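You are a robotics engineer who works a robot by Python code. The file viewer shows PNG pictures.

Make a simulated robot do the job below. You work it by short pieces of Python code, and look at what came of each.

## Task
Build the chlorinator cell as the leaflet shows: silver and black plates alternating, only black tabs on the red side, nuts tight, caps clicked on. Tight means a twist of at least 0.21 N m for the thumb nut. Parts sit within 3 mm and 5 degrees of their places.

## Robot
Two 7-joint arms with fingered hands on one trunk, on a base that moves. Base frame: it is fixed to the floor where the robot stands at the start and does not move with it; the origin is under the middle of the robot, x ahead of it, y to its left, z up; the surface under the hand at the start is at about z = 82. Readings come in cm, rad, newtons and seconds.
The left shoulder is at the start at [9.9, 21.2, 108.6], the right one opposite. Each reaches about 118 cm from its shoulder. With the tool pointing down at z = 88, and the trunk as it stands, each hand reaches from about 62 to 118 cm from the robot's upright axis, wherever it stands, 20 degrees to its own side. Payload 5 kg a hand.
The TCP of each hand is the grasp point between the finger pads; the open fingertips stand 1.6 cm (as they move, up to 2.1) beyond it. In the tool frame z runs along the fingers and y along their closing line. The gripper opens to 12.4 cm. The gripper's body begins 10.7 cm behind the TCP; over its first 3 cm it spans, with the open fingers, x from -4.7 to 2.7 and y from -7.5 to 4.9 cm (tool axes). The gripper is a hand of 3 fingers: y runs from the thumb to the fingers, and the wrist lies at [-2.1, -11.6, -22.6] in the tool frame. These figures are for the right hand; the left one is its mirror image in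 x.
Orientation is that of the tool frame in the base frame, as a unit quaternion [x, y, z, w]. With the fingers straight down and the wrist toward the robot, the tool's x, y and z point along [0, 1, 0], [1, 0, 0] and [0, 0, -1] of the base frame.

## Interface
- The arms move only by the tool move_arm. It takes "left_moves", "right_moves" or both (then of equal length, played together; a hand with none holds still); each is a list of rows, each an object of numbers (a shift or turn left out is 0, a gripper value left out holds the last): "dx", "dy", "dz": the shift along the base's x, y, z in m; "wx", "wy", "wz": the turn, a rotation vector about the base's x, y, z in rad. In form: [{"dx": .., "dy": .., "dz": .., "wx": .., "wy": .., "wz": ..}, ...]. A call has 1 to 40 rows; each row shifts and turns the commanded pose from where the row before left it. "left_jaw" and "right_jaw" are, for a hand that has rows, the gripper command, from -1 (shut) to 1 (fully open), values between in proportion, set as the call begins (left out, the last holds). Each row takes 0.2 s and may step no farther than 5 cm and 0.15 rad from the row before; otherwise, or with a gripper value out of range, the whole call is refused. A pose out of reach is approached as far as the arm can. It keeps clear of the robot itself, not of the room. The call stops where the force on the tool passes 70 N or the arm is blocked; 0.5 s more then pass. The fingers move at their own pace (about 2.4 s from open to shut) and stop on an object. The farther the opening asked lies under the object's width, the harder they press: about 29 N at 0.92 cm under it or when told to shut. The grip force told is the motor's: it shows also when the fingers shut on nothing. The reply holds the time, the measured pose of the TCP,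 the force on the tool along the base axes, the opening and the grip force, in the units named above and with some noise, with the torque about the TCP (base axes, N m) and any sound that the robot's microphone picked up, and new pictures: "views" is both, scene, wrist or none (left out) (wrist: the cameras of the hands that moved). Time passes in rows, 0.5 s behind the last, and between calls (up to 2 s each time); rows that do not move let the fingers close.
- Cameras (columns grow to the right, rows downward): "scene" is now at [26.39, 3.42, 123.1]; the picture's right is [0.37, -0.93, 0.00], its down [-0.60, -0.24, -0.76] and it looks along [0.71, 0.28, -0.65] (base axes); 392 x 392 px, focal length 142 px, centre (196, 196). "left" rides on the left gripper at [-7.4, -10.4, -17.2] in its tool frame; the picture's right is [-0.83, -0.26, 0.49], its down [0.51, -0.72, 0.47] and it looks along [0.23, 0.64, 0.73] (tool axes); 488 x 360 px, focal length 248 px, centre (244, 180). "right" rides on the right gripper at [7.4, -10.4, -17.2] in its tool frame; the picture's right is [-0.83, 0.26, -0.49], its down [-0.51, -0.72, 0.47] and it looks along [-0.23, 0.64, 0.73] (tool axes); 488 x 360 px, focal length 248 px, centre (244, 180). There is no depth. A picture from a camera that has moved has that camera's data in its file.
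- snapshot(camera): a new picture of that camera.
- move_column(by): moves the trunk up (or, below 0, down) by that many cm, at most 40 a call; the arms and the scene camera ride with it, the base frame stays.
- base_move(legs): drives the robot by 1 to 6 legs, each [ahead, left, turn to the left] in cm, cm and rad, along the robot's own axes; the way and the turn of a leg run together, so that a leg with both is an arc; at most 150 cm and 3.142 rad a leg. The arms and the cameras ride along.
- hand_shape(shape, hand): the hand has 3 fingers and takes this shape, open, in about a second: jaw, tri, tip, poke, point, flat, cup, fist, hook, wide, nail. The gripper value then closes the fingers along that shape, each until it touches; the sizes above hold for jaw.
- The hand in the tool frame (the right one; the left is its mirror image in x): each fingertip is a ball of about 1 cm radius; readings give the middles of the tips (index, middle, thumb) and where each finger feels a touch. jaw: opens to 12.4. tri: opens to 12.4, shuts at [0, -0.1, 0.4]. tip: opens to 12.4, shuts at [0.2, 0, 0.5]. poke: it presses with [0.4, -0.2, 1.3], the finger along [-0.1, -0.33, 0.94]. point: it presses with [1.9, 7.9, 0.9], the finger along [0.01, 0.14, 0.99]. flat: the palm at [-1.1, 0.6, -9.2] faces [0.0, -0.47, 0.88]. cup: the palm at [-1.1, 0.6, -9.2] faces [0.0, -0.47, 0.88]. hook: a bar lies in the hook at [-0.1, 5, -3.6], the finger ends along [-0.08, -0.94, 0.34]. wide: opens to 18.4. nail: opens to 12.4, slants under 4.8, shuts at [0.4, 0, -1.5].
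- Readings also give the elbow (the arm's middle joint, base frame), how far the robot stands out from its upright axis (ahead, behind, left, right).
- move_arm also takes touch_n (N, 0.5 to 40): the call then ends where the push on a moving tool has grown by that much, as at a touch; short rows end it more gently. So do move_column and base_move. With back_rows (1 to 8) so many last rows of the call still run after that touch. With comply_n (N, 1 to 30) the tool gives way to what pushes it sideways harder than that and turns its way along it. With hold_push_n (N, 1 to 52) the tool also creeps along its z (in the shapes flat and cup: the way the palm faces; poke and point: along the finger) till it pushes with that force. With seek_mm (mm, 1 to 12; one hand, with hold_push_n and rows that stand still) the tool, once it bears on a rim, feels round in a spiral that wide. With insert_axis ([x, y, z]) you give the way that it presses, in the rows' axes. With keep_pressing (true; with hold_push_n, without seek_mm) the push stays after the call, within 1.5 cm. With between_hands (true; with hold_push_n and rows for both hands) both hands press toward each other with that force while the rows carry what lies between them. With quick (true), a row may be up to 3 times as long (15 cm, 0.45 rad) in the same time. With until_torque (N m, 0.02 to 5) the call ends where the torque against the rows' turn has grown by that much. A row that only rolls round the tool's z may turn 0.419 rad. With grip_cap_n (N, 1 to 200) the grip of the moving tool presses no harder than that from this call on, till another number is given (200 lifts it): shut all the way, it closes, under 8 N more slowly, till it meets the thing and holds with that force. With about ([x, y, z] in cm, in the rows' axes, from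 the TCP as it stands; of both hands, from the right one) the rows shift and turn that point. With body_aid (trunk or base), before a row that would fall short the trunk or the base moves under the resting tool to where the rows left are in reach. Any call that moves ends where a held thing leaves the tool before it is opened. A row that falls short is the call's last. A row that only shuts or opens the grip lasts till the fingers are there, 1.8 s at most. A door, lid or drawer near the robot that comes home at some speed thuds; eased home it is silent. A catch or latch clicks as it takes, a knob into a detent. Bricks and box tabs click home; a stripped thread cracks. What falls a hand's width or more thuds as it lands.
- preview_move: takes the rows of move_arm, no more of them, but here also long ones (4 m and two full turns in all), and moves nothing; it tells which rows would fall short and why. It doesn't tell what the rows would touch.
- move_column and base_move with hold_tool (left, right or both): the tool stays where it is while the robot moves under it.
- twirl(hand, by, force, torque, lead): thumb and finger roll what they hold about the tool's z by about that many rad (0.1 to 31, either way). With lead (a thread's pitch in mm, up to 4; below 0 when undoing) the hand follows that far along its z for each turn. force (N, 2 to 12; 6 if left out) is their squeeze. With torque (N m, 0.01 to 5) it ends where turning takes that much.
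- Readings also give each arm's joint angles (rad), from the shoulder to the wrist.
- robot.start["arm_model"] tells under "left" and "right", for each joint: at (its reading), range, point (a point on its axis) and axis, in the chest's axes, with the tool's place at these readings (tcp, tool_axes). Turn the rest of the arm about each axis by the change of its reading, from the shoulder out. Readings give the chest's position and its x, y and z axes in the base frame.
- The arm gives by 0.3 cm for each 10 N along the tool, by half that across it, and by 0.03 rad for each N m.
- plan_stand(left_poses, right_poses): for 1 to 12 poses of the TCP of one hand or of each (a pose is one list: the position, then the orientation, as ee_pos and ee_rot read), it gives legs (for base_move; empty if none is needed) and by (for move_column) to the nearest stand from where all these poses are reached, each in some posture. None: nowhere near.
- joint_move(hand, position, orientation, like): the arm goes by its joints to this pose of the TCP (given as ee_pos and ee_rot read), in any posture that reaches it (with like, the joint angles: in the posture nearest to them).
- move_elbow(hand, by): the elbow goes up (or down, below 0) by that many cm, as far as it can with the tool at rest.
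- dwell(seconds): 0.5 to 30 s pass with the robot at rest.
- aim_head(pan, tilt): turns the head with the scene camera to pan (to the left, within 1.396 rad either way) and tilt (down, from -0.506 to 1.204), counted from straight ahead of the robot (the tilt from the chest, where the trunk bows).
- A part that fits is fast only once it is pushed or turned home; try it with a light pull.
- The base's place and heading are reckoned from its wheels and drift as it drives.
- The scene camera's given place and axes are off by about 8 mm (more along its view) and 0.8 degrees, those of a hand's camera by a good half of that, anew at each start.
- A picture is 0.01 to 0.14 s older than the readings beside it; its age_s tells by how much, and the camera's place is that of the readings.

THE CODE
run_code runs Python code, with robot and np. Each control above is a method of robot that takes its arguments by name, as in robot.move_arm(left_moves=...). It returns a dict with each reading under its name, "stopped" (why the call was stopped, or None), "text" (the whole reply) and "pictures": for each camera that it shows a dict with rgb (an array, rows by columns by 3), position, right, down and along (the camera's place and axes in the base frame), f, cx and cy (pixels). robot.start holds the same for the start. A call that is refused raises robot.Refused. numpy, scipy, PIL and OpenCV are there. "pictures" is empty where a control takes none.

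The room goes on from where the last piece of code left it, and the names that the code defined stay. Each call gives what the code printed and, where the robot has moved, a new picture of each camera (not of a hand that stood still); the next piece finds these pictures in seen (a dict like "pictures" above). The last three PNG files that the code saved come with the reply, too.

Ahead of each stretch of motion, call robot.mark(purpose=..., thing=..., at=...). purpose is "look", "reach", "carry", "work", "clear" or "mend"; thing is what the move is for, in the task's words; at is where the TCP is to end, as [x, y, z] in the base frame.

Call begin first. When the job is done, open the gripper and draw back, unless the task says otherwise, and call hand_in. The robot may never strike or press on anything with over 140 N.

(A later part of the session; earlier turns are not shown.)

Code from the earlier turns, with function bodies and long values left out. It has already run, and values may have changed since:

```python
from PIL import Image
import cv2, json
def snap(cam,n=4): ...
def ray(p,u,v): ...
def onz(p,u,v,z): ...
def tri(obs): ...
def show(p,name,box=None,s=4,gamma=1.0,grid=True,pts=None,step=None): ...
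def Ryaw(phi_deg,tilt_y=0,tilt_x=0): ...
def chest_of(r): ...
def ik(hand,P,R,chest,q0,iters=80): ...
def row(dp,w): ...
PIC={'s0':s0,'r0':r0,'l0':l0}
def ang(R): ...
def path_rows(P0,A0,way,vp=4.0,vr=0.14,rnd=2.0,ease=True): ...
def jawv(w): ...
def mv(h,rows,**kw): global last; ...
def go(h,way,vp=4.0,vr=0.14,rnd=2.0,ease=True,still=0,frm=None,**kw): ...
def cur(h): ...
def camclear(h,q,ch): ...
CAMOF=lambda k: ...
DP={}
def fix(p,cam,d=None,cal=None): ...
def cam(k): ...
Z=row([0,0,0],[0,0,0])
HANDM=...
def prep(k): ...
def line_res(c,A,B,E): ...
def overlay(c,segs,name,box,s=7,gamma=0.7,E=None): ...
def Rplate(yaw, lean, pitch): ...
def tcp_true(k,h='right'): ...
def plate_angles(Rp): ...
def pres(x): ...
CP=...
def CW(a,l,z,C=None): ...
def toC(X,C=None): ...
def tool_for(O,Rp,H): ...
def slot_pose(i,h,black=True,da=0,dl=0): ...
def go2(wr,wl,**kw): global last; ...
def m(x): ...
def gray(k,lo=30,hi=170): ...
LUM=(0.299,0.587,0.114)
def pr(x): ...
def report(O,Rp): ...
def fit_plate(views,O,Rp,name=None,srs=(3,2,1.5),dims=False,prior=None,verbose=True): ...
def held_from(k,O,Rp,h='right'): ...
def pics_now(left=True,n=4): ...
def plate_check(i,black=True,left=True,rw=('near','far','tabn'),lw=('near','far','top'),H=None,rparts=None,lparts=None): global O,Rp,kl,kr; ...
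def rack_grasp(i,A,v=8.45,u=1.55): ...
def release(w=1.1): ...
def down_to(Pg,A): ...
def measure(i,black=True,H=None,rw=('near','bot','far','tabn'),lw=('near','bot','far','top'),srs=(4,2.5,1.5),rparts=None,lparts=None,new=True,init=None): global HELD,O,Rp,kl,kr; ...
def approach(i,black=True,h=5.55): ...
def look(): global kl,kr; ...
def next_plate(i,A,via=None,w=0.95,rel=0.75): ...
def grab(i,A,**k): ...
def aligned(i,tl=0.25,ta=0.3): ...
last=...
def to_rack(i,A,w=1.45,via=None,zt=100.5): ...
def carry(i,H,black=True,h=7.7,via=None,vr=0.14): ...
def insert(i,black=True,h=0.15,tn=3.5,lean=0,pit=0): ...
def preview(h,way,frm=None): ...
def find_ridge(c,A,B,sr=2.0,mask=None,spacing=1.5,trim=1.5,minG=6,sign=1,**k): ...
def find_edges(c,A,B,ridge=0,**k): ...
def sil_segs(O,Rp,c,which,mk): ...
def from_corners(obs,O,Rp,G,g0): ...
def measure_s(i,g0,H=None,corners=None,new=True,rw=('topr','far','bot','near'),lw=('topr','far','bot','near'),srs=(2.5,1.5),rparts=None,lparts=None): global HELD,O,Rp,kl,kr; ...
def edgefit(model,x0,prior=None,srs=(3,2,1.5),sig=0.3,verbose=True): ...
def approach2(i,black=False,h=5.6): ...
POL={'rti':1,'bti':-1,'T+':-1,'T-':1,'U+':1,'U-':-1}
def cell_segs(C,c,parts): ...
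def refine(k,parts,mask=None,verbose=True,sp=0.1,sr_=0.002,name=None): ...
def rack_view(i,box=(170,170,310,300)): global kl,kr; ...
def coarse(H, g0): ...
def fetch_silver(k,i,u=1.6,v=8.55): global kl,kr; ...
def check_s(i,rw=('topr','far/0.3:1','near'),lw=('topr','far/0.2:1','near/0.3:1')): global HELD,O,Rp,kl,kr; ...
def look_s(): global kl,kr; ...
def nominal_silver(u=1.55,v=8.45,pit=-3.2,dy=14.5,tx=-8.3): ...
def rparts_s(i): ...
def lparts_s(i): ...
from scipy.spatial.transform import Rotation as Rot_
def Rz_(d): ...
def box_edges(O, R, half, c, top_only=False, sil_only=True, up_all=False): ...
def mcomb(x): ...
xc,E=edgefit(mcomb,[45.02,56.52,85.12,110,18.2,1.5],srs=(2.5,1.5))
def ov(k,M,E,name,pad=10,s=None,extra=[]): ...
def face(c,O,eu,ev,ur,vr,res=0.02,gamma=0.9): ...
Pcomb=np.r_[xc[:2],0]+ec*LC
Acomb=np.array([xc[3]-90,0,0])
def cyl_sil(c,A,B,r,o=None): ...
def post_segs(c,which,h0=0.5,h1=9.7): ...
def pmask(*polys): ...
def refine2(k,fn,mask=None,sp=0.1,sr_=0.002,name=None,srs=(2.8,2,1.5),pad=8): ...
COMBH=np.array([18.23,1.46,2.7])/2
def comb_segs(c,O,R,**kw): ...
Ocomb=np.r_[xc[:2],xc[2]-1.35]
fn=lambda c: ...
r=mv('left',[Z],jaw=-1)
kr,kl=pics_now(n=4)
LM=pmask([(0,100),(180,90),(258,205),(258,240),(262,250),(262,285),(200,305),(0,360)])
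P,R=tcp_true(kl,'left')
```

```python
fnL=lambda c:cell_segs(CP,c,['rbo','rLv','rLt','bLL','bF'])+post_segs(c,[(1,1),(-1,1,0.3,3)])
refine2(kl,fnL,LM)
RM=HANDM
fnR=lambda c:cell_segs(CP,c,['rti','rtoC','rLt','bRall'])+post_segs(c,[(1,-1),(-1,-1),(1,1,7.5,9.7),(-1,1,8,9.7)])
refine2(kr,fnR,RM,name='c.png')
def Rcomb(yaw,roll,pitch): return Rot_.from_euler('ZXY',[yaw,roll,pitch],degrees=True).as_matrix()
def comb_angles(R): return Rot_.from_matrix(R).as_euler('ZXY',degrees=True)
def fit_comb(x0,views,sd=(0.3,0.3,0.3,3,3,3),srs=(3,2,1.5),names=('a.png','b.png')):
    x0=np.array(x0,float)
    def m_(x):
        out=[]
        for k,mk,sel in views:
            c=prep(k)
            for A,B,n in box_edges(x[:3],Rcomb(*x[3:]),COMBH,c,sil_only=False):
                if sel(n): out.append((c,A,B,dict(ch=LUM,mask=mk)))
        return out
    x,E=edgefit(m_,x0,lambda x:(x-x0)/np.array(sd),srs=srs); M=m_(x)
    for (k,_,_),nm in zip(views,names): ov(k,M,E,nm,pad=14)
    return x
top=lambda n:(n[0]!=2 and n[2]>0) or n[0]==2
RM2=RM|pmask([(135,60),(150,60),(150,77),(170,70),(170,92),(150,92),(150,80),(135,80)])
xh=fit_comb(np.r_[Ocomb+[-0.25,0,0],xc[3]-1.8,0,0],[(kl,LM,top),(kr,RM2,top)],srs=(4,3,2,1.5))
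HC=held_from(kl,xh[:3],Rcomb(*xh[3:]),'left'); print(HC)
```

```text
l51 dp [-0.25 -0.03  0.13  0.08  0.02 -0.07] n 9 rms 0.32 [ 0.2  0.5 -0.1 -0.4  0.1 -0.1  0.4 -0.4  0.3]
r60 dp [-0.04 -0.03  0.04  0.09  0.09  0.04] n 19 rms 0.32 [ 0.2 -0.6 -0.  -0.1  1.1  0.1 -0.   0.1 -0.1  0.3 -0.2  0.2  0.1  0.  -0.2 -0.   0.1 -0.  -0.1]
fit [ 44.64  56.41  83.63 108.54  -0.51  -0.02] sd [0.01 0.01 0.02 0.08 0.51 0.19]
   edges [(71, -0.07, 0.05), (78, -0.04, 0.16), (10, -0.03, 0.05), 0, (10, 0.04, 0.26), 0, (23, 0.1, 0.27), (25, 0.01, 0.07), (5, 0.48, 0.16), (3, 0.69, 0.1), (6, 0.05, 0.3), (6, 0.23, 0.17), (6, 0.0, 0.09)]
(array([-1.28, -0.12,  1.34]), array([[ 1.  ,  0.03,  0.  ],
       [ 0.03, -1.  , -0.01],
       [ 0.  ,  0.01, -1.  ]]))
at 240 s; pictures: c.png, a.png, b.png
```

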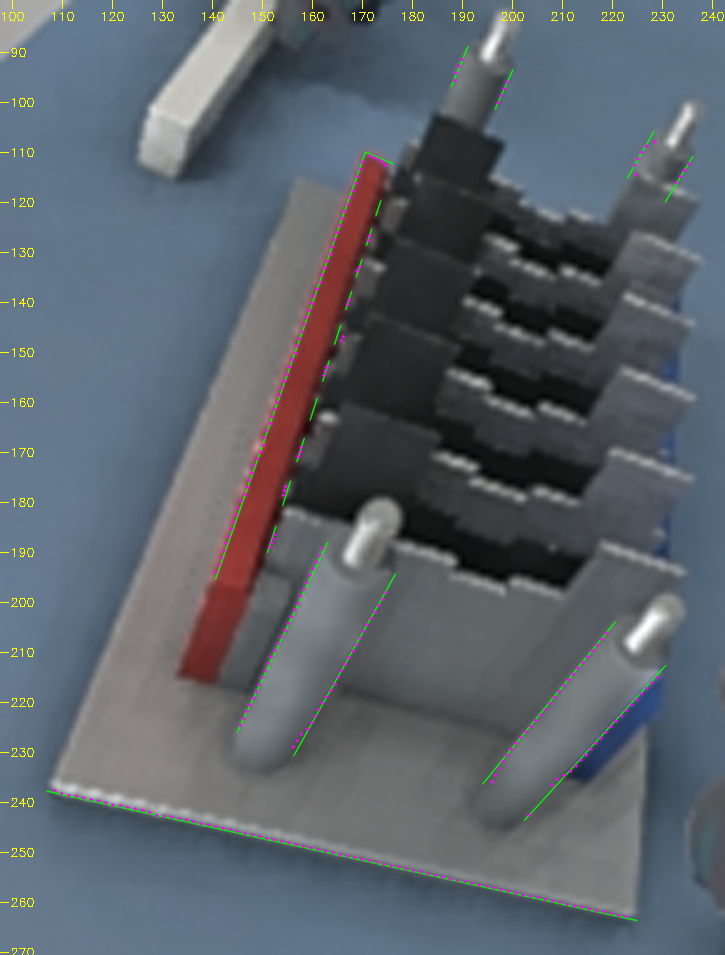

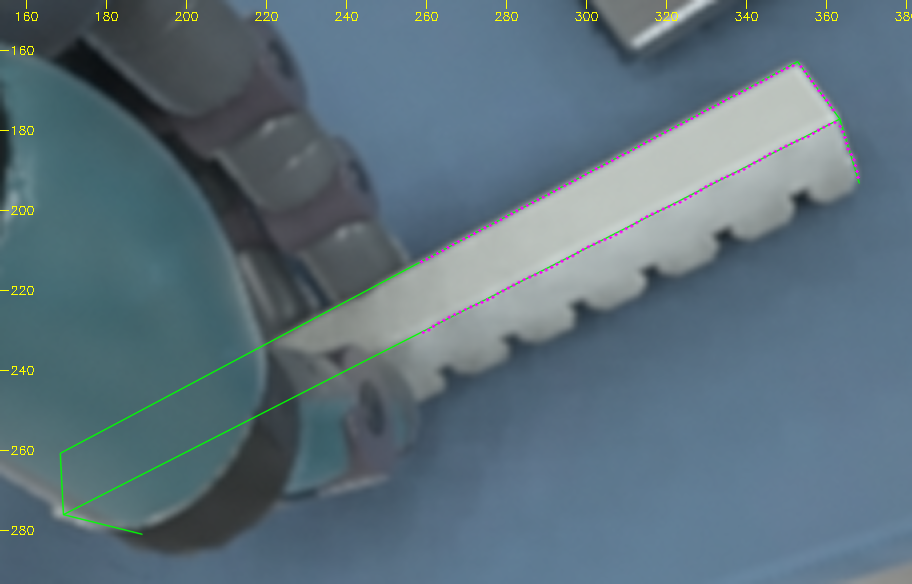

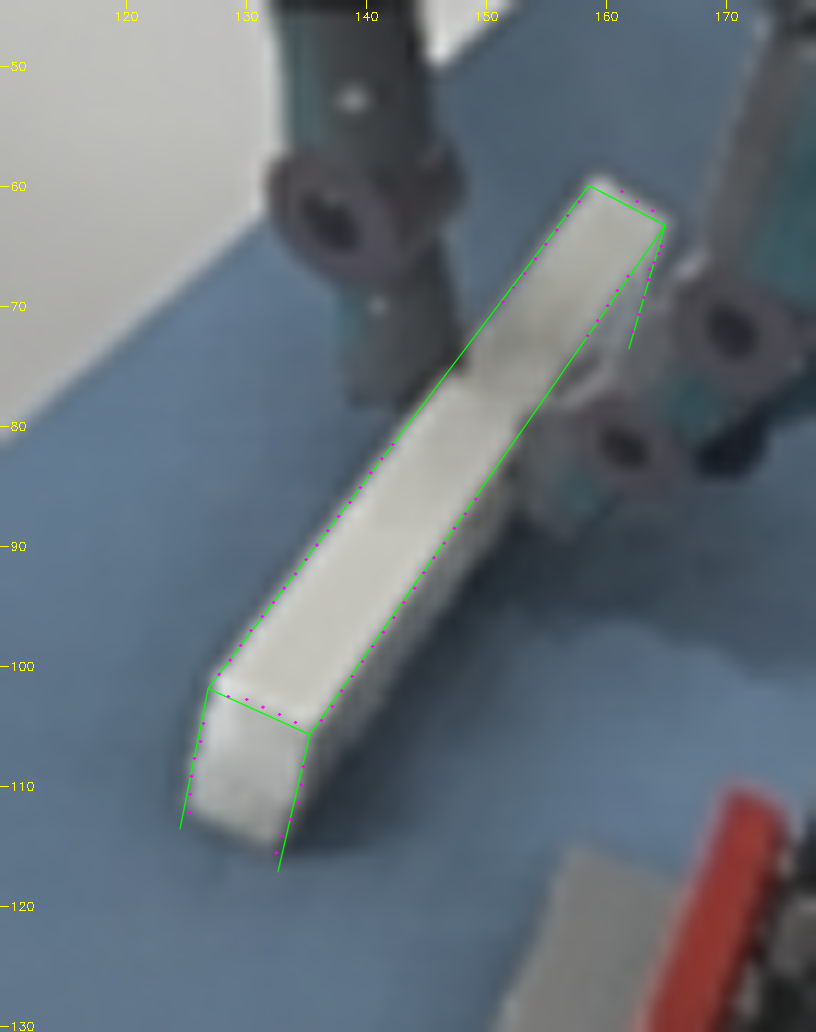

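```python
def comb_pose(htop,da=0,dl=0): return CW(da,dl,htop-1.35),Rz_(CP['psi']+90)
Pt,Rt=tool_for(*comb_pose(12.2),HC); At=ang(Rt); P,R=cur('left'); A0=ang(R); print(Pt,At)
robot.mark(purpose='carry',thing='comb',at=[float(v) for v in Pt-[0,0,3.6]])
rows=[row([0,0,0.6],[0,0,0])]+path_rows(P+[0,0,0.6],A0,[(np.r_[P[:2],97.0],A0),(np.r_[P[:2]*0.6+Pt[:2]*0.4,99.8],At),(np.r_[Pt[:2],99.5],At),(Pt+[0,0,1],At)],vp=3.0,vr=0.1,rnd=3)+[row([0,0,-0.65],[0,0,0]),row([0,0,-0.35],[0,0,0])]+[Z]*3
r=mv('left',rows); print(r['left_fingertips'],r['left_touch'],r['left_elbow'])
kr,kl=pics_now(n=5); show(PIC[kl],'a.png',(170,90,450,360),4,0.75); show(PIC[kr],'b.png',(130,40,260,220),7,0.75)
```

```text
[62.78 43.77 95.37] [24.14  0.16  0.41]
t=242.8 left P=[50.13 53.69 99.16] ang=[23.16 -0.03  0.67] F=[-0.1  0.3  0.5] T=[-0.05  0.   -0.01] open=0.0 grip=24.1 stop=stopped in row 10 (left hand): the held thing left the tool; the commanded pose is now the measured one
   > left joints allow a turn about the tool's z of: [3.84, -0.698]
   > heard: thud
   > stopped in row 10 (left hand): the held thing left the tool; the commanded pose is now the measured one
Traceback (most recent call last):
  File "code98", line 5, in <module>
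    r=mv('left',rows); print(r['left_fingertips'],r['left_touch'],r['left_elbow'])
                                                  ~^^^^^^^^^^^^^^
KeyError: 'left_touch'
at 243 s; pictures: scene, left
```

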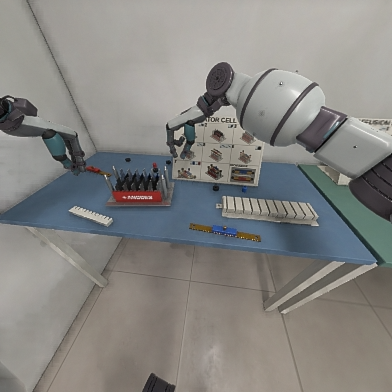

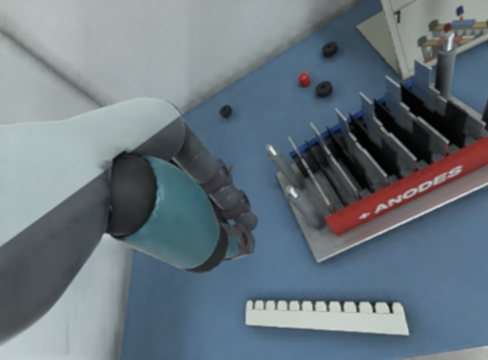

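```python
kr,kl=pics_now(n=5); PIC['s_d']=snap('scene',6)
refine2(kr,fnR,RM)
fnL2=lambda c:cell_segs(CP,c,['rbo','rLv','rLt','bLL','bN'])+post_segs(c,[(1,1),(1,-1,6,9.7)])
refine2(kl,fnL2,LM,name='c.png')
show(PIC[kl],'a.png',(225,270,435,360),6,0.85); show(PIC[kr],'b.png',(70,60,180,170),9,0.85)
print(last['text'][:1500])
```

```text
r61 dp [ 0.01 -0.02  0.02  0.08  0.05 -0.01] n 19 rms 0.28 [ 0.3 -0.5 -0.  -0.3 -0.1 -0.1  0.   0.3 -0.2  0.8 -0.2  0.2  0.1  0.1 -0.1 -0.1  0.5 -0.2  0.1]
l52 dp [-0.01 -0.06 -0.19 -0.01  0.19  0.13] n 9 rms 0.13 [-0.  -0.  -0.2  0.1  0.1 -0.2  0.1 -0.1  0.3]
t: 242.8
left_ee_pos: [50.13, 53.69, 99.16]
left_ee_rot: [0.551, 0.835, -0.005, -0.003]
left_contact_force: [-0.1, 0.3, 0.5]
left_torque: [-0.05, 0.0, -0.01]
left_opening: 0.0
left_finger_force: 24.1
left_shape: jaw
left_fingertips: [[-0.86, 0.76, 0.62], [1.61, 0.78, 0.53], [-0.04, -0.89, 0.39]]
left_joint angles: [0.215, 1.25, 0.988, 2.309, 1.201, -1.754, 0.766]
left_elbow: [6.79, 67.58, 96.47]
right_ee_pos: [72.75, 28.45, 99.17]
right_ee_rot: [-0.084, 0.995, 0.055, -0.025]
right_contact_force: [0.0, -0.3, 0.1]
right_torque: [-0.03, -0.04, 0.0]
right_opening: 0.89
right_finger_force: 0.0
right_shape: tip
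right_fingertips: [[0.22, 1.37, 0.59], [-1.34, -0.46, -5.7], [0.03, -1.38, 0.29]]
right_joint angles: [2.211, 0.112, -1.323, 1.281, 1.953, -1.19, -0.593]
right_elbow: [57.72, -23.18, 109.77]
left joints allow a turn about the tool's z of: [3.84, -0.698]
trunk travel left (down, up): [-27.4, 29.0]
robot x, y, heading: [0.02, 0.3, -0.0]
stands out: [84.4, 29.8, 76.1, 31.6]
chest position: [8.16, 0.04, 109.68]
chest axes: [[0.8076, -0.0003, -0.5898], [-0.0003, 1.0, -0.001], [0.5898, 0.001, 0.8075]]
head pan, tilt: [0.377, 0.709]
heard: thud
stopped in row 10 (left hand): the held thing left the tool; the commanded pose is now the measured one
at 243 s; pictures: c.png, a.png, b.png
```

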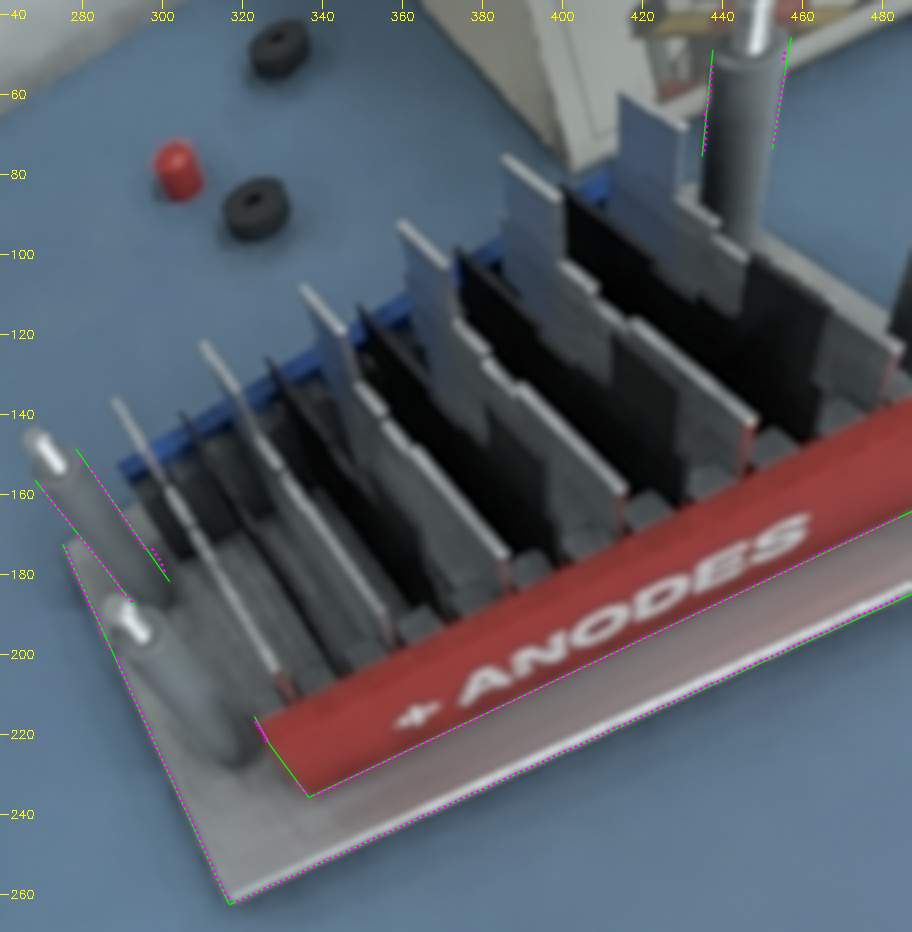

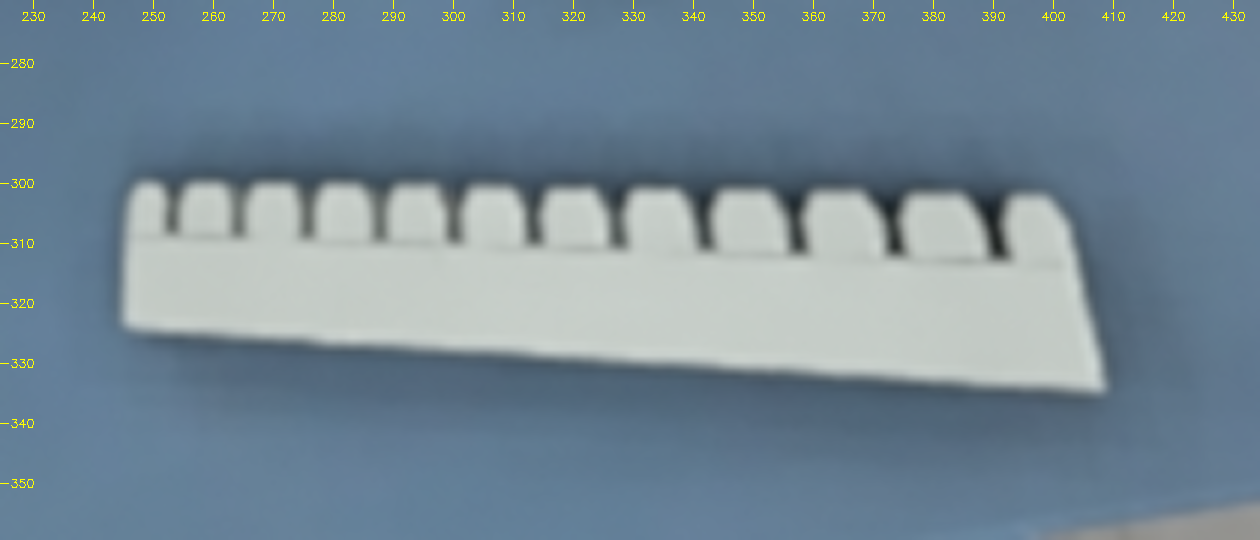

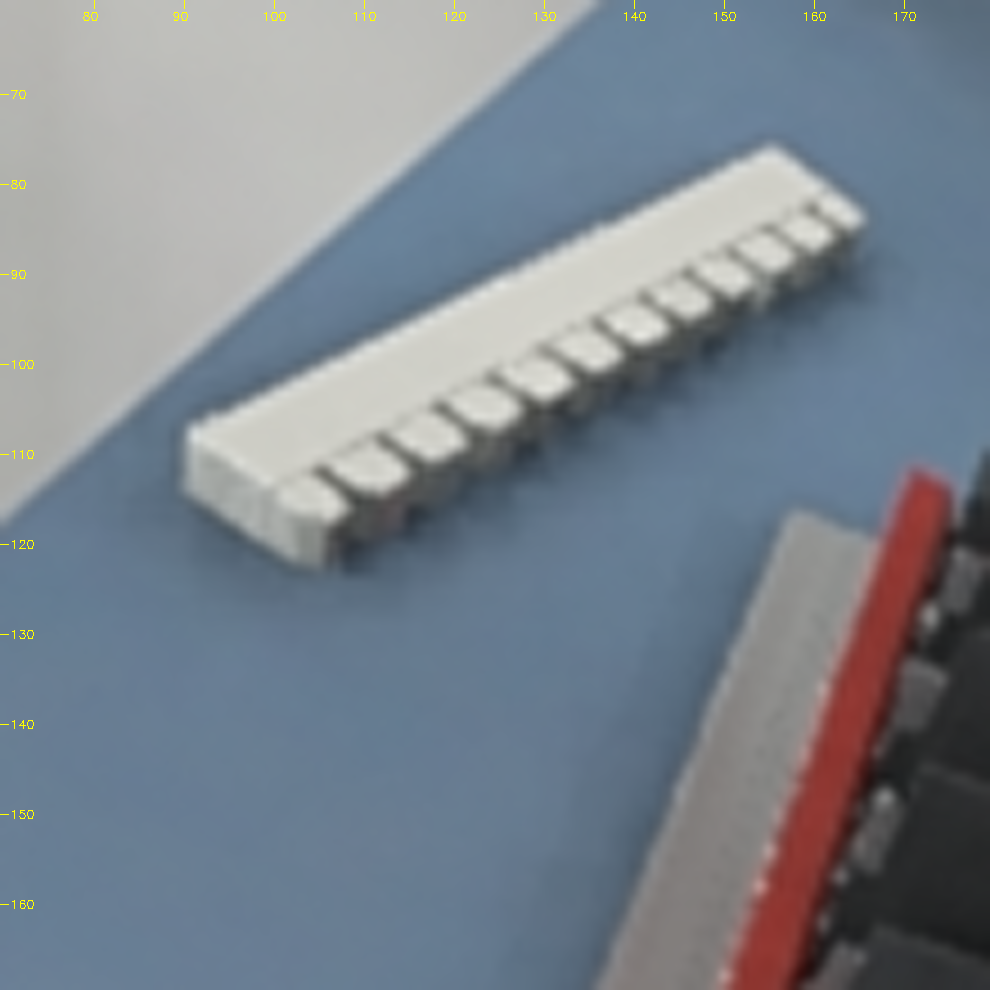

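```python
cl,cr=cam(kl),cam(kr)
for a_,b_ in [((245,324),(155.5,75.5)),((409,335),(90.5,106.8)),((246,300),(165.8,83.5))]:
    print(*tri([(cl,*a_),(cr,*b_)]))
def mlie(x):
    R=Rz_(x[3]); out=[]
    for k in (kl,kr):
        c=prep(k)
        for A,B,nm in box_edges(np.r_[x[:2],x[2]-0.75],R,[x[4]/2,x[5]/2,0.75],c,top_only=True,sil_only=False): out.append((c,A,B,dict(ch=LUM)))
    return out
A_=tri([(cl,245,324),(cr,155.5,75.5)])[0]; B_=tri([(cl,409,335),(cr,90.5,106.8)])[0]; d_=(A_-B_); yw=np.degrees(np.arctan2(d_[1],d_[0])); O_=(A_+B_)/2-Rz_(yw)[:,1]*1.35
xl,E=edgefit(mlie,[*O_,yw,18.2,2.7],srs=(2.5,1.5)); M=mlie(xl); ov(kl,M,E,'a.png'); ov(kr,M,E,'b.png')
print([onz(cr,*uv,82.4) for uv in [(70,118),(100,91.5),(136,60)]], onz(cl,430,352,82.4))
Rl=Rz_(xl[3]); Image.fromarray(face(cl,xl[:3],-Rl[:,0],-Rl[:,1],(-10,10),(-2.5,2.5),res=0.016)).save('c.png')
```

```text
[43.08 61.06 83.71] [array([-0.4, -0.6]), array([-0.4, -0. ])]
[43.76 42.81 83.86] [array([-0.8, -0.9]), array([-0.6, -0.1])]
[45.85 61.15 83.64] [array([0., 0.]), array([ 0., -0.])]
fit [44.79 51.96 83.63 92.24 18.32  2.86] sd [0.01 0.01 0.02 0.09 0.02 0.02]
   edges [(87, -0.09, 0.36), (108, -0.1, 0.11), (21, -0.11, 0.3), (15, -0.04, 0.25), (43, 0.25, 0.32), (47, 0.22, 0.1), (11, 0.45, 0.23), (8, 0.23, 0.12)]
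[array([43.09, 39.79, 82.4 ]), array([40.69, 48.47, 82.4 ]), array([36.63, 63.35, 82.4 ])] [42.46 41.29 82.4 ]
at 243 s; pictures: a.png, b.png, c.png
```

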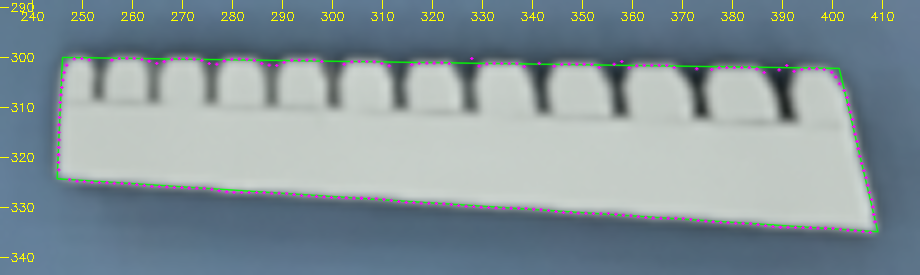

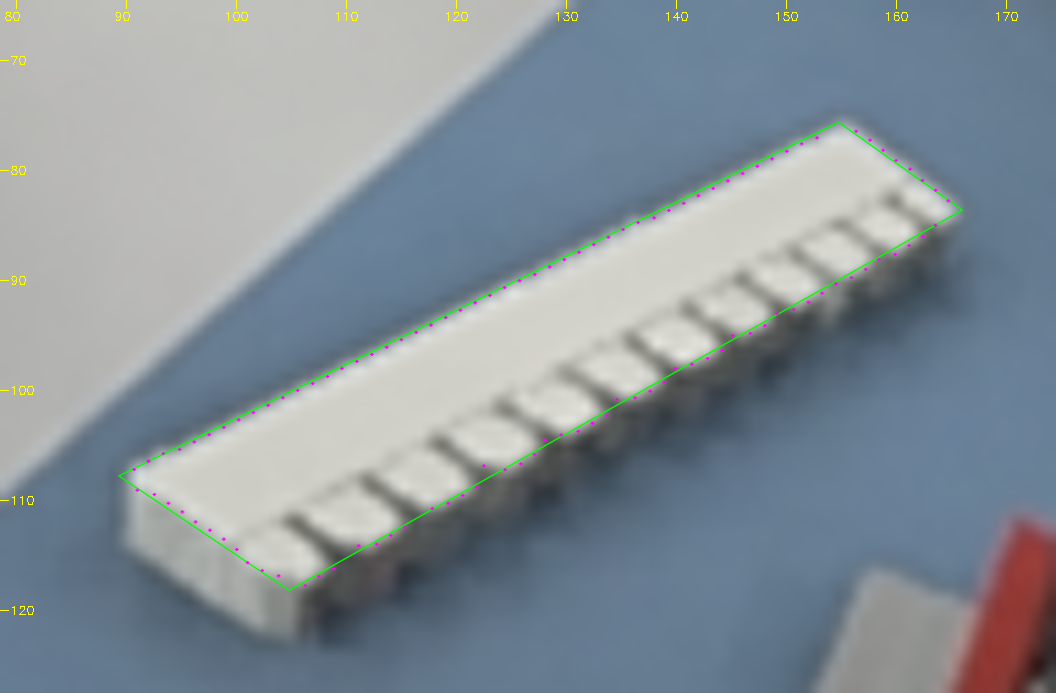

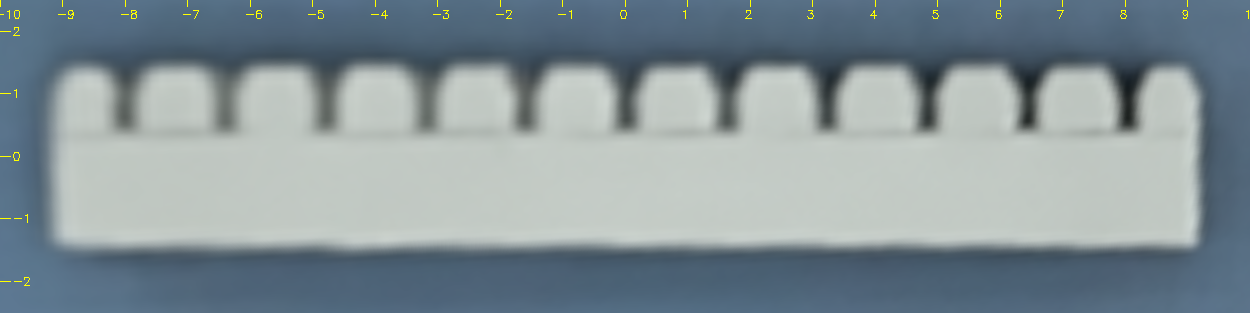

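```python
am=robot.start['arm_model']; 
for h in ('left','right'): print([j['range'] for j in am[h]['joints']] if isinstance(am[h],dict) and 'joints' in am[h] else am[h])
def hand_frames(Cc,phi,th,lg=0.8,lr=-4.4,depth=1.05):
    f=np.array([np.cos(np.radians(phi)),np.sin(np.radians(phi)),0]); e=np.cross([0,0,1.],f); t=np.cos(np.radians(th))*f-np.sin(np.radians(th))*np.array([0,0,1.]); v=np.cross(t,e)
    Pg=Cc+e*lg; Pr=Cc+e*lr+t*(-1.4+depth-0.45)
    return (Pg,np.array([phi,0,th])),(Pr,np.array([phi,0,th-90.])),e,t,v
for phi,th in [(30,30),(20,30),(35,20)]:
    g_,r_,e,t,v=hand_frames(np.array([47,63,89.]),phi,th); print(phi,th,v)
    preview('left',[([44.8,52.8,83],[2,0,0]),([44.8,52.8,88],[2,0,0]),g_])
    preview('right',[([55,38,106],[60,0,-35]),(r_[0]-t*8,r_[1]),r_])
```

```text
{'at': [0.68591, 1.35664, 0.70738, 1.89997, 1.43536, -1.72683, 0.1885], 'range': [[-1.15192, 2.96706], [-0.40143, 2.56563], [-2.56563, 2.56563], [0.03491, 2.51327], [-2.86234, 2.86234], [-2.00713, 2.00713], [-3.00197, 3.00197]], 'point': [[2.0, 12.79, 0.0], [2.0, 21.17, 0.0], [3.93, 35.2, -2.36], [9.11, 68.42, -4.38], [11.65, 69.28, 9.95], [15.63, 63.72, 39.19], [20.89, 63.72, 37.6]], 'axis': [[0.0, -1.0, 0.0], [0.7738, 0.0, 0.6334], [-0.1347, -0.9771, 0.1645], [0.9733, -0.1616, -0.1631], [-0.1324, 0.1851, -0.9738], [-0.0543, -0.9823, -0.1793], [-0.9571, 0.0, 0.2898]], 'slides': [False, False, False, False, False, False, False], 'tcp': [38.28, 61.59, 27.82], 'tool_axes': [[0.0, 1.0, 0.0001], [0.8074, -0.0001, 0.59], [0.59, 0.0, -0.8074]]}
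{'at': [2.03226, 0.30962, -0.70145, 1.63625, 0.74246, -2.0101, 0.7751], 'range': [[-1.15192, 2.96706], [-0.40143, 2.56563], [-2.56563, 2.56563], [0.03491, 2.51327], [-2.86234, 2.86234], [-2.00713, 2.00713], [-3.00197, 3.00197]], 'point': [[2.0, -12.8, 0.0], [2.0, -21.17, 0.0], [14.24, -25.55, 6.09], [42.21, -33.54, 23.06], [42.13, -25.54, 35.24], [35.54, -6.52, 57.53], [40.8, -6.53, 55.93]], 'axis': [[0.0, -1.0, 0.0], [0.4452, 0.0, -0.8954], [0.8528, -0.3047, 0.424], [-0.4957, -0.7275, 0.4743], [-0.2194, 0.6333, 0.7421], [0.2028, -0.7145, 0.6696], [0.957, -0.0001, -0.2899]], 'slides': [False, False, False, False, False, False, False], 'tcp': [58.19, -4.39, 46.15], 'tool_axes': [[0.0001, 1.0, 0.0001], [0.8075, -0.0001, 0.5898], [0.5898, 0.0, -0.8075]]}
30 30 [0.43 0.25 0.87]
4 every row is in reach
5 right hand would fall short: row 5 (row 5: joint 2 at its end (1 is at the shoulder); short by 3.8 cm and 0.052 rad; the last pose is in reach with the trunk moved by 10.0 cm; with body_aid the robot looks for a place from which the rows are in reach)
20 30 [0.47 0.17 0.87]
4 every row is in reach
5 right hand would fall short: row 4, 5 (row 4: joint 2 at its end (1 is at the shoulder); short by 1.7 cm and 0.052 rad; no clear posture reaches the last pose from here; it does with the base 0.0 cm ahead and 10.0 to the left; it does with the tool turned by [0.052, 0.419, 0.314] rad about the base axes; with body_aid the robot looks for a place from which the rows are in reach)
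35 20 [0.28 0.2  0.94]
4 every row is in reach
5 every row is in reach
at 243 s; pictures: scene
```

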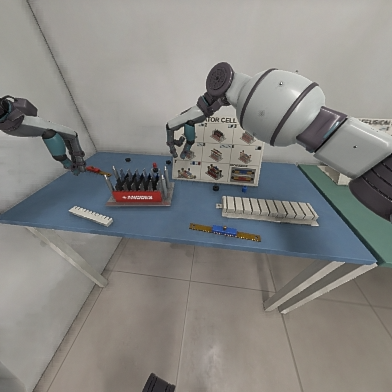

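```python
ch=chest_of(last); qr=np.array(last['right_joint angles']); ql=np.array(last['left_joint angles'])
def track(h,way,q0,frm=None):
    P,R=frm or cur(h); pts=[np.r_[P,ang(R)]]+[np.r_[w[0],w[1]] for w in way]; q=q0; worst=9
    for a_,b_ in zip(pts[:-1],pts[1:]):
        for s in np.linspace(0,1,7)[1:]:
            p=a_+(b_-a_)*s; q,err,mg,J=ik(h,p[:3],Ryaw(*p[3:]),ch,q,iters=25); worst=min(worst,mg)
    print('  ',h,'q',q,'err %.2f margin %.2f worst %.2f'%(err,mg,worst),'elbow',J[3].round(),'wrist',J[5].round(),'camclear %.1f'%camclear(h,q,ch)[0]); return q
for Cc,phi,th in [((47,62,89),45,25),((46,61,89),50,25),((46,61,89),45,20),((46,61,89),50,30)]:
    g_,r_,e,t,v=hand_frames(np.array(Cc,float),phi,th); print(Cc,phi,th)
    wl=[([44.8,52.8,83],[2,0,0]),([44.8,52.8,88],[2,0,0]),g_]; wr=[([55,38,106],[70,0,-35]),(r_[0]-t*8,r_[1]),r_]
    track('left',wl,ql); track('right',wr,qr); preview('left',wl); preview('right',wr)
```

```text
(47, 62, 89) 45 25
   left q [-0.4   1.29  1.28  2.03  1.37 -1.73  0.94] err 0.00 margin 0.28 worst 0.13 elbow [  2.  68. 102.] wrist [ 44.  63. 114.] camclear 10.9
   right q [ 1.34 -0.32 -1.47  1.66 -0.84 -0.95  1.27] err 0.00 margin 0.09 worst 0.09 elbow [39. -3. 75.] wrist [33. 39. 88.] camclear 11.0
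4 every row is in reach
5 every row is in reach
(46, 61, 89) 50 25
   left q [-0.42  1.27  1.31  2.07  1.36 -1.75  1.05] err 0.00 margin 0.26 worst 0.13 elbow [  1.  68. 102.] wrist [ 43.  62. 114.] camclear 10.9
   right q [ 1.35 -0.27 -1.46  1.7  -0.78 -0.86  1.26] err 0.00 margin 0.13 worst 0.13 elbow [40. -5. 75.] wrist [34. 37. 88.] camclear 11.0
4 every row is in reach
4 every row is in reach
(46, 61, 89) 45 20
   left q [-0.41  1.24  1.31  2.12  1.3  -1.7   0.98] err 0.00 margin 0.30 worst 0.13 elbow [ -0.  68. 101.] wrist [ 42.  61. 114.] camclear 10.9
   right q [ 1.26 -0.29 -1.47  1.67 -1.   -0.88  1.32] err 0.00 margin 0.11 worst 0.11 elbow [37. -4. 73.] wrist [32. 38. 86.] camclear 11.0
4 every row is in reach
5 every row is in reach
(46, 61, 89) 50 30
   left q [-0.42  1.3   1.3   2.01  1.44 -1.77  1.03] err 0.00 margin 0.23 worst 0.13 elbow [  2.  68. 103.] wrist [ 45.  64. 114.] camclear 10.9
   right q [ 1.42 -0.28 -1.47  1.72 -0.62 -0.94  1.2 ] err 0.00 margin 0.12 worst 0.12 elbow [42. -5. 77.] wrist [34. 37. 91.] camclear 11.0
5 every row is in reach
4 every row is in reach
at 243 s; pictures: scene
```

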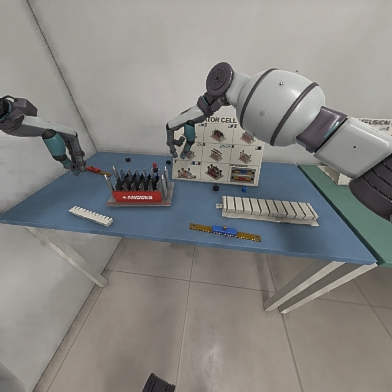

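```python
el=Rz_(xl[3])[:,0]; ZT=82.29
Gl=np.r_[xl[:2],ZT]+el*0.8; Al=np.array([xl[3]-90,0,0])
robot.mark(purpose='mend',thing='comb',at=[float(v) for v in Gl+[0,0,0.8]])
r=robot.hand_shape(shape='nail',hand='left'); last=r; print(r['left_fingertips'],r['left_opening'])
r=go('left',[(Gl+[0,0,10],Al),(Gl+[0,0,4.5],Al)],frm=cur('left'),vp=2.2,vr=0.08,jaw=jawv(4.0),still=3); print(r['left_fingertips'],r['left_elbow'])
kr,kl=pics_now(n=4); M=mlie(xl); ov(kl,M,None,'a.png',pad=40); ov(kr,M,None,'b.png',pad=30)
```

```text
[[-0.09, 6.85, 0.36], [1.28, -0.54, -5.65], [-0.05, -6.46, 0.34]] 11.67
t=246.7 left P=[44.78 52.91 86.8 ] ang=[2.11 0.   0.16] F=[-0.9  0.   0.1] T=[-0.02 -0.03  0.  ] open=4.05 grip=0.1 stop=None
   > left joints allow a turn about the tool's z of: [3.665, -1.396]
[[-0.36, 3.03, -1.53], [1.33, -0.39, -5.7], [-0.34, -3.1, -1.55]] [-2.19, 60.27, 83.36]
at 247 s; pictures: scene, left, a.png, b.png
```

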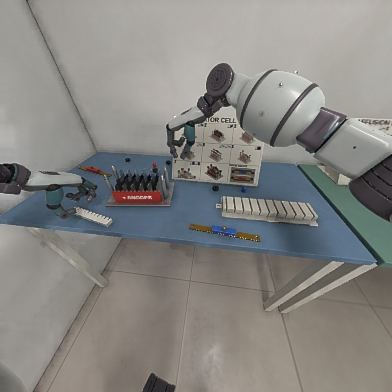

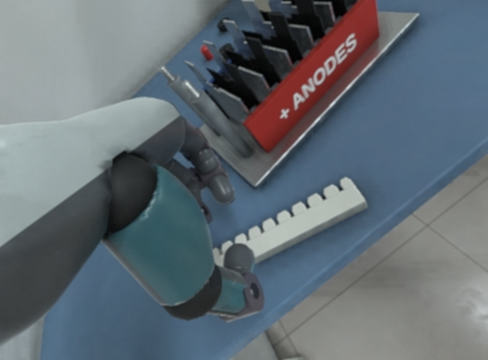

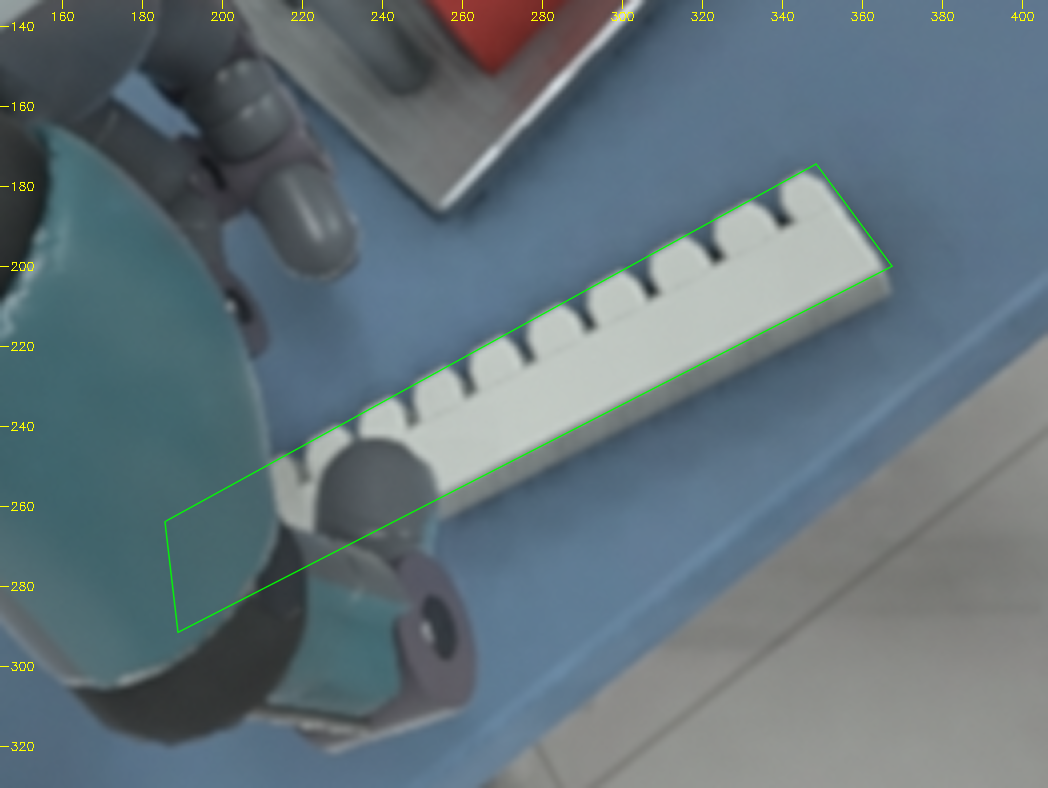

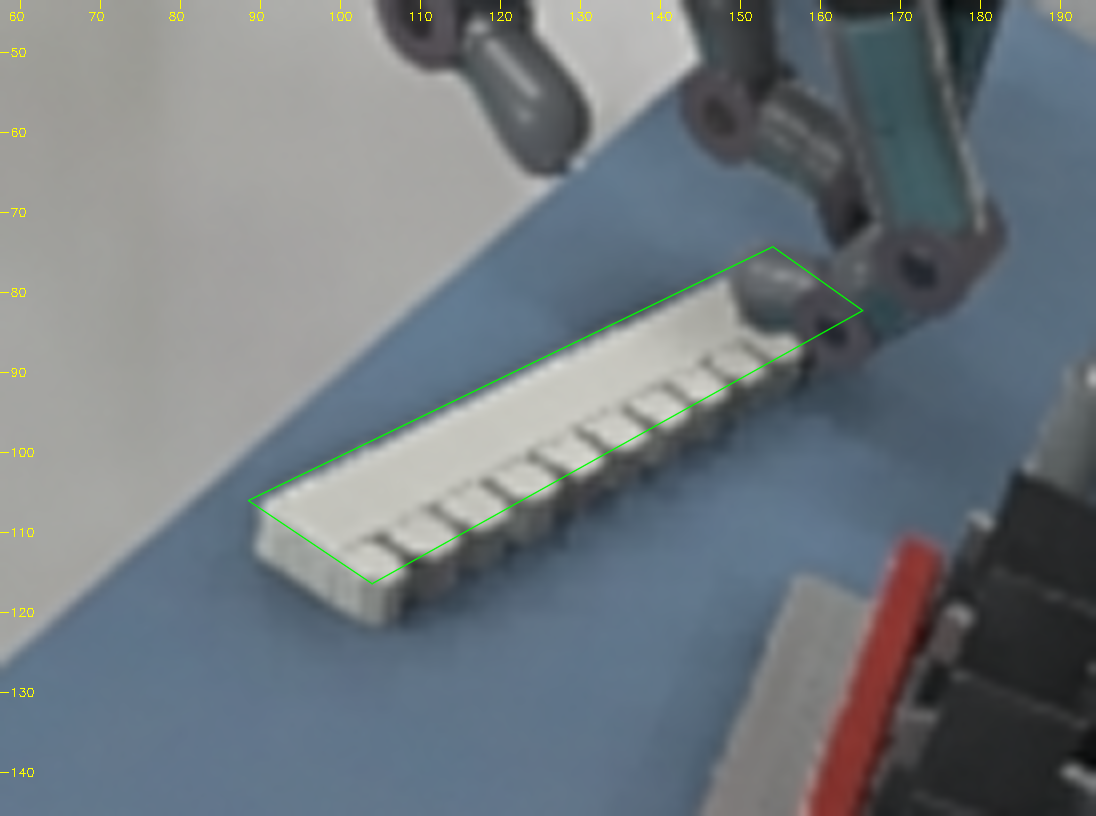

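```python
refine2(kr,fnR,RM); refine2(kl,lambda c:cell_segs(CP,c,['rbo','rLv','rLt','bL','bN','rRv'])+[s[1:] for s in mlie(xl)[:4]],pmask([(0,100),(180,90),(238,190),(225,240),(255,240),(268,310),(200,325),(0,360)]))
P,R=tcp_true(kl,'left'); print(P,ang(R),Gl)
cr=cam(kr)
def on_plane(c,u,v,O,n): d=ray(c,u,v); return c['position']+d*((O-c['position'])@n)/(d@n)
for nm,uv,x_ in [('DIP',(161,84.5),-1.2),('DIPlow',(162,90),-1.0),('PIP',(172,77),-1.2),('PIPout',(183,73),0),('PIPlow',(176,83),-1),('idx tip',(149,79),-0.36),('thumb low',(126,65.5),-0.34),('thIP',(110,47),-1.4)]:
    X=on_plane(cr,*uv,P+R[:,0]*x_,R[:,0]); print(nm,R.T@(X-P),toC(X))
```

```text
r62 dp [-0.07 -0.05  0.01  0.06  0.12 -0.03] n 20 rms 0.47 [ 0.2 -0.5 -0.  -0.1  1.2 -0.2 -0.   0.2  1.3 -0.1  0.7 -0.3  0.2  0.1  0.1 -0.1 -0.1  0.1 -0.1  0. ]
l53 dp [-0.05 -0.09  0.05 -0.11 -0.04  0.16] n 9 rms 0.17 [ 0.1  0.2  0.2 -0.2 -0.1  0.1 -0.3  0.2  0.1]
[44.69 52.78 86.7 ] [ 2.24 -0.06  0.26] [44.76 52.76 82.29]
DIP [-1.2   4.86 -2.57] [-8.97 13.75  6.07]
DIPlow [-1.    5.25 -1.58] [-8.54 13.81  5.08]
PIP [-1.2   6.26 -5.14] [-7.64 13.26  8.63]
PIPout [-0.    7.33 -6.31] [-6.21 14.01  9.8 ]
PIPlow [-1.    7.17 -4.5 ] [-6.72 13.13  7.99]
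idx tip [-0.36  2.12 -1.45] [-11.25  15.5    4.96]
thumb low [-0.34 -2.58 -0.93] [-15.65  17.16   4.47]
thIP [-1.4  -5.3  -2.93] [-18.56  17.12   6.48]
at 247 s; pictures: none, as the robot has not moved
```

```python
Pg=Gl+el*0.42+[0,0,0.2]
r=go('left',[(Pg,Al)],frm=(P,R),vp=1.3,ease=False,jaw=jawv(3.8))
r=mv('left',[row([0,0,-0.3],[0,0,0])]*5,touch_n=3); print(r['left_fingertips'],r.get('left_touch'))
```

```text
t=247.9 left P=[44.9 53.4 82.6] ang=[ 2.11  0.24 -0.25] F=[ 0.   0.8 -0.2] T=[ 0.   -0.01  0.05] open=3.77 grip=0.1 stop=None
   > left joints allow a turn about the tool's z of: [3.665, -1.571]
t=249.6 left P=[44.89 53.49 81.62] ang=[ 2.11  0.16 -0.33] F=[1.1 0.4 0.7] T=[0.02 0.   0.04] open=3.81 grip=0.0 stop=stopped in row 5 (left hand): the force on the tool changed by as much as was asked; the commanded pose now lies on the row's line, as far along as the tool got
   > left joints allow a turn about the tool's z of: [3.665, -1.571]
   > stopped in row 5 (left hand): the force on the tool changed by as much as was asked; the commanded pose now lies on the row's line, as far along as the tool got
[[-0.46, 2.86, -1.53], [1.33, -0.39, -5.7], [-0.29, -3.06, -1.56]] [[-0.92, 2.43, -0.39], None, None]
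at 250 s; pictures: scene, left
```

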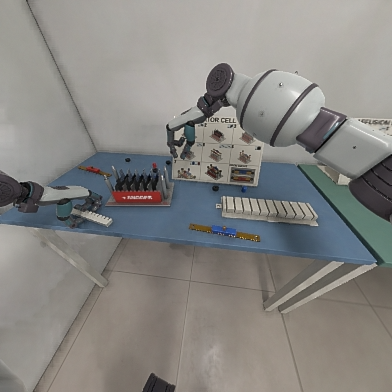

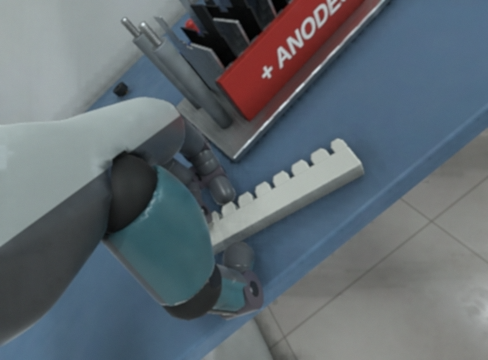

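```python
r=mv('left',[Z]*5,jaw=-1,grip_cap_n=6,hold_push_n=3); print(r['left_fingertips'],r.get('left_touch'))
if r['left_opening']>2.0 and r['left_finger_force']>3:
    r=mv('left',[row([0,0,0.8],[0,0,0])]*3+[Z]*2); print(r['left_fingertips'],r.get('left_touch'))
kr,kl=pics_now(n=4); show(PIC[kl],'a.png',(180,110,400,330),5,0.8); show(PIC[kr],'b.png',(70,40,200,150),8,0.8)
```

```text
t=252.2 left P=[44.86 53.38 81.48] ang=[ 2.11 -0.01 -0.32] F=[-0.8 -0.1  2.9] T=[-0.03 -0.04 -0.06] open=2.4 grip=6.1 stop=None
   > left joints allow a turn about the tool's z of: [3.665, -1.571]
[[-0.49, 2.1, -1.53], [1.3, -0.29, -7.12], [-0.27, -2.3, -1.75]] [[-0.57, 1.42, -1.34], None, [-0.4, -1.48, -1.64]]
t=253.2 left P=[44.94 53.35 83.69] ang=[ 2.11  0.08 -0.24] F=[ 0.3 -0.5 -0.5] T=[ 0.01 -0.01 -0.02] open=2.35 grip=6.0 stop=None
   > left joints allow a turn about the tool's z of: [3.665, -1.396]
[[-0.49, 2.1, -1.53], [1.3, -0.29, -7.12], [-0.27, -2.3, -1.75]] [[-0.55, 1.3, -1.52], None, [-0.34, -1.55, -1.69]]
at 253 s; pictures: scene, left, a.png, b.png
```

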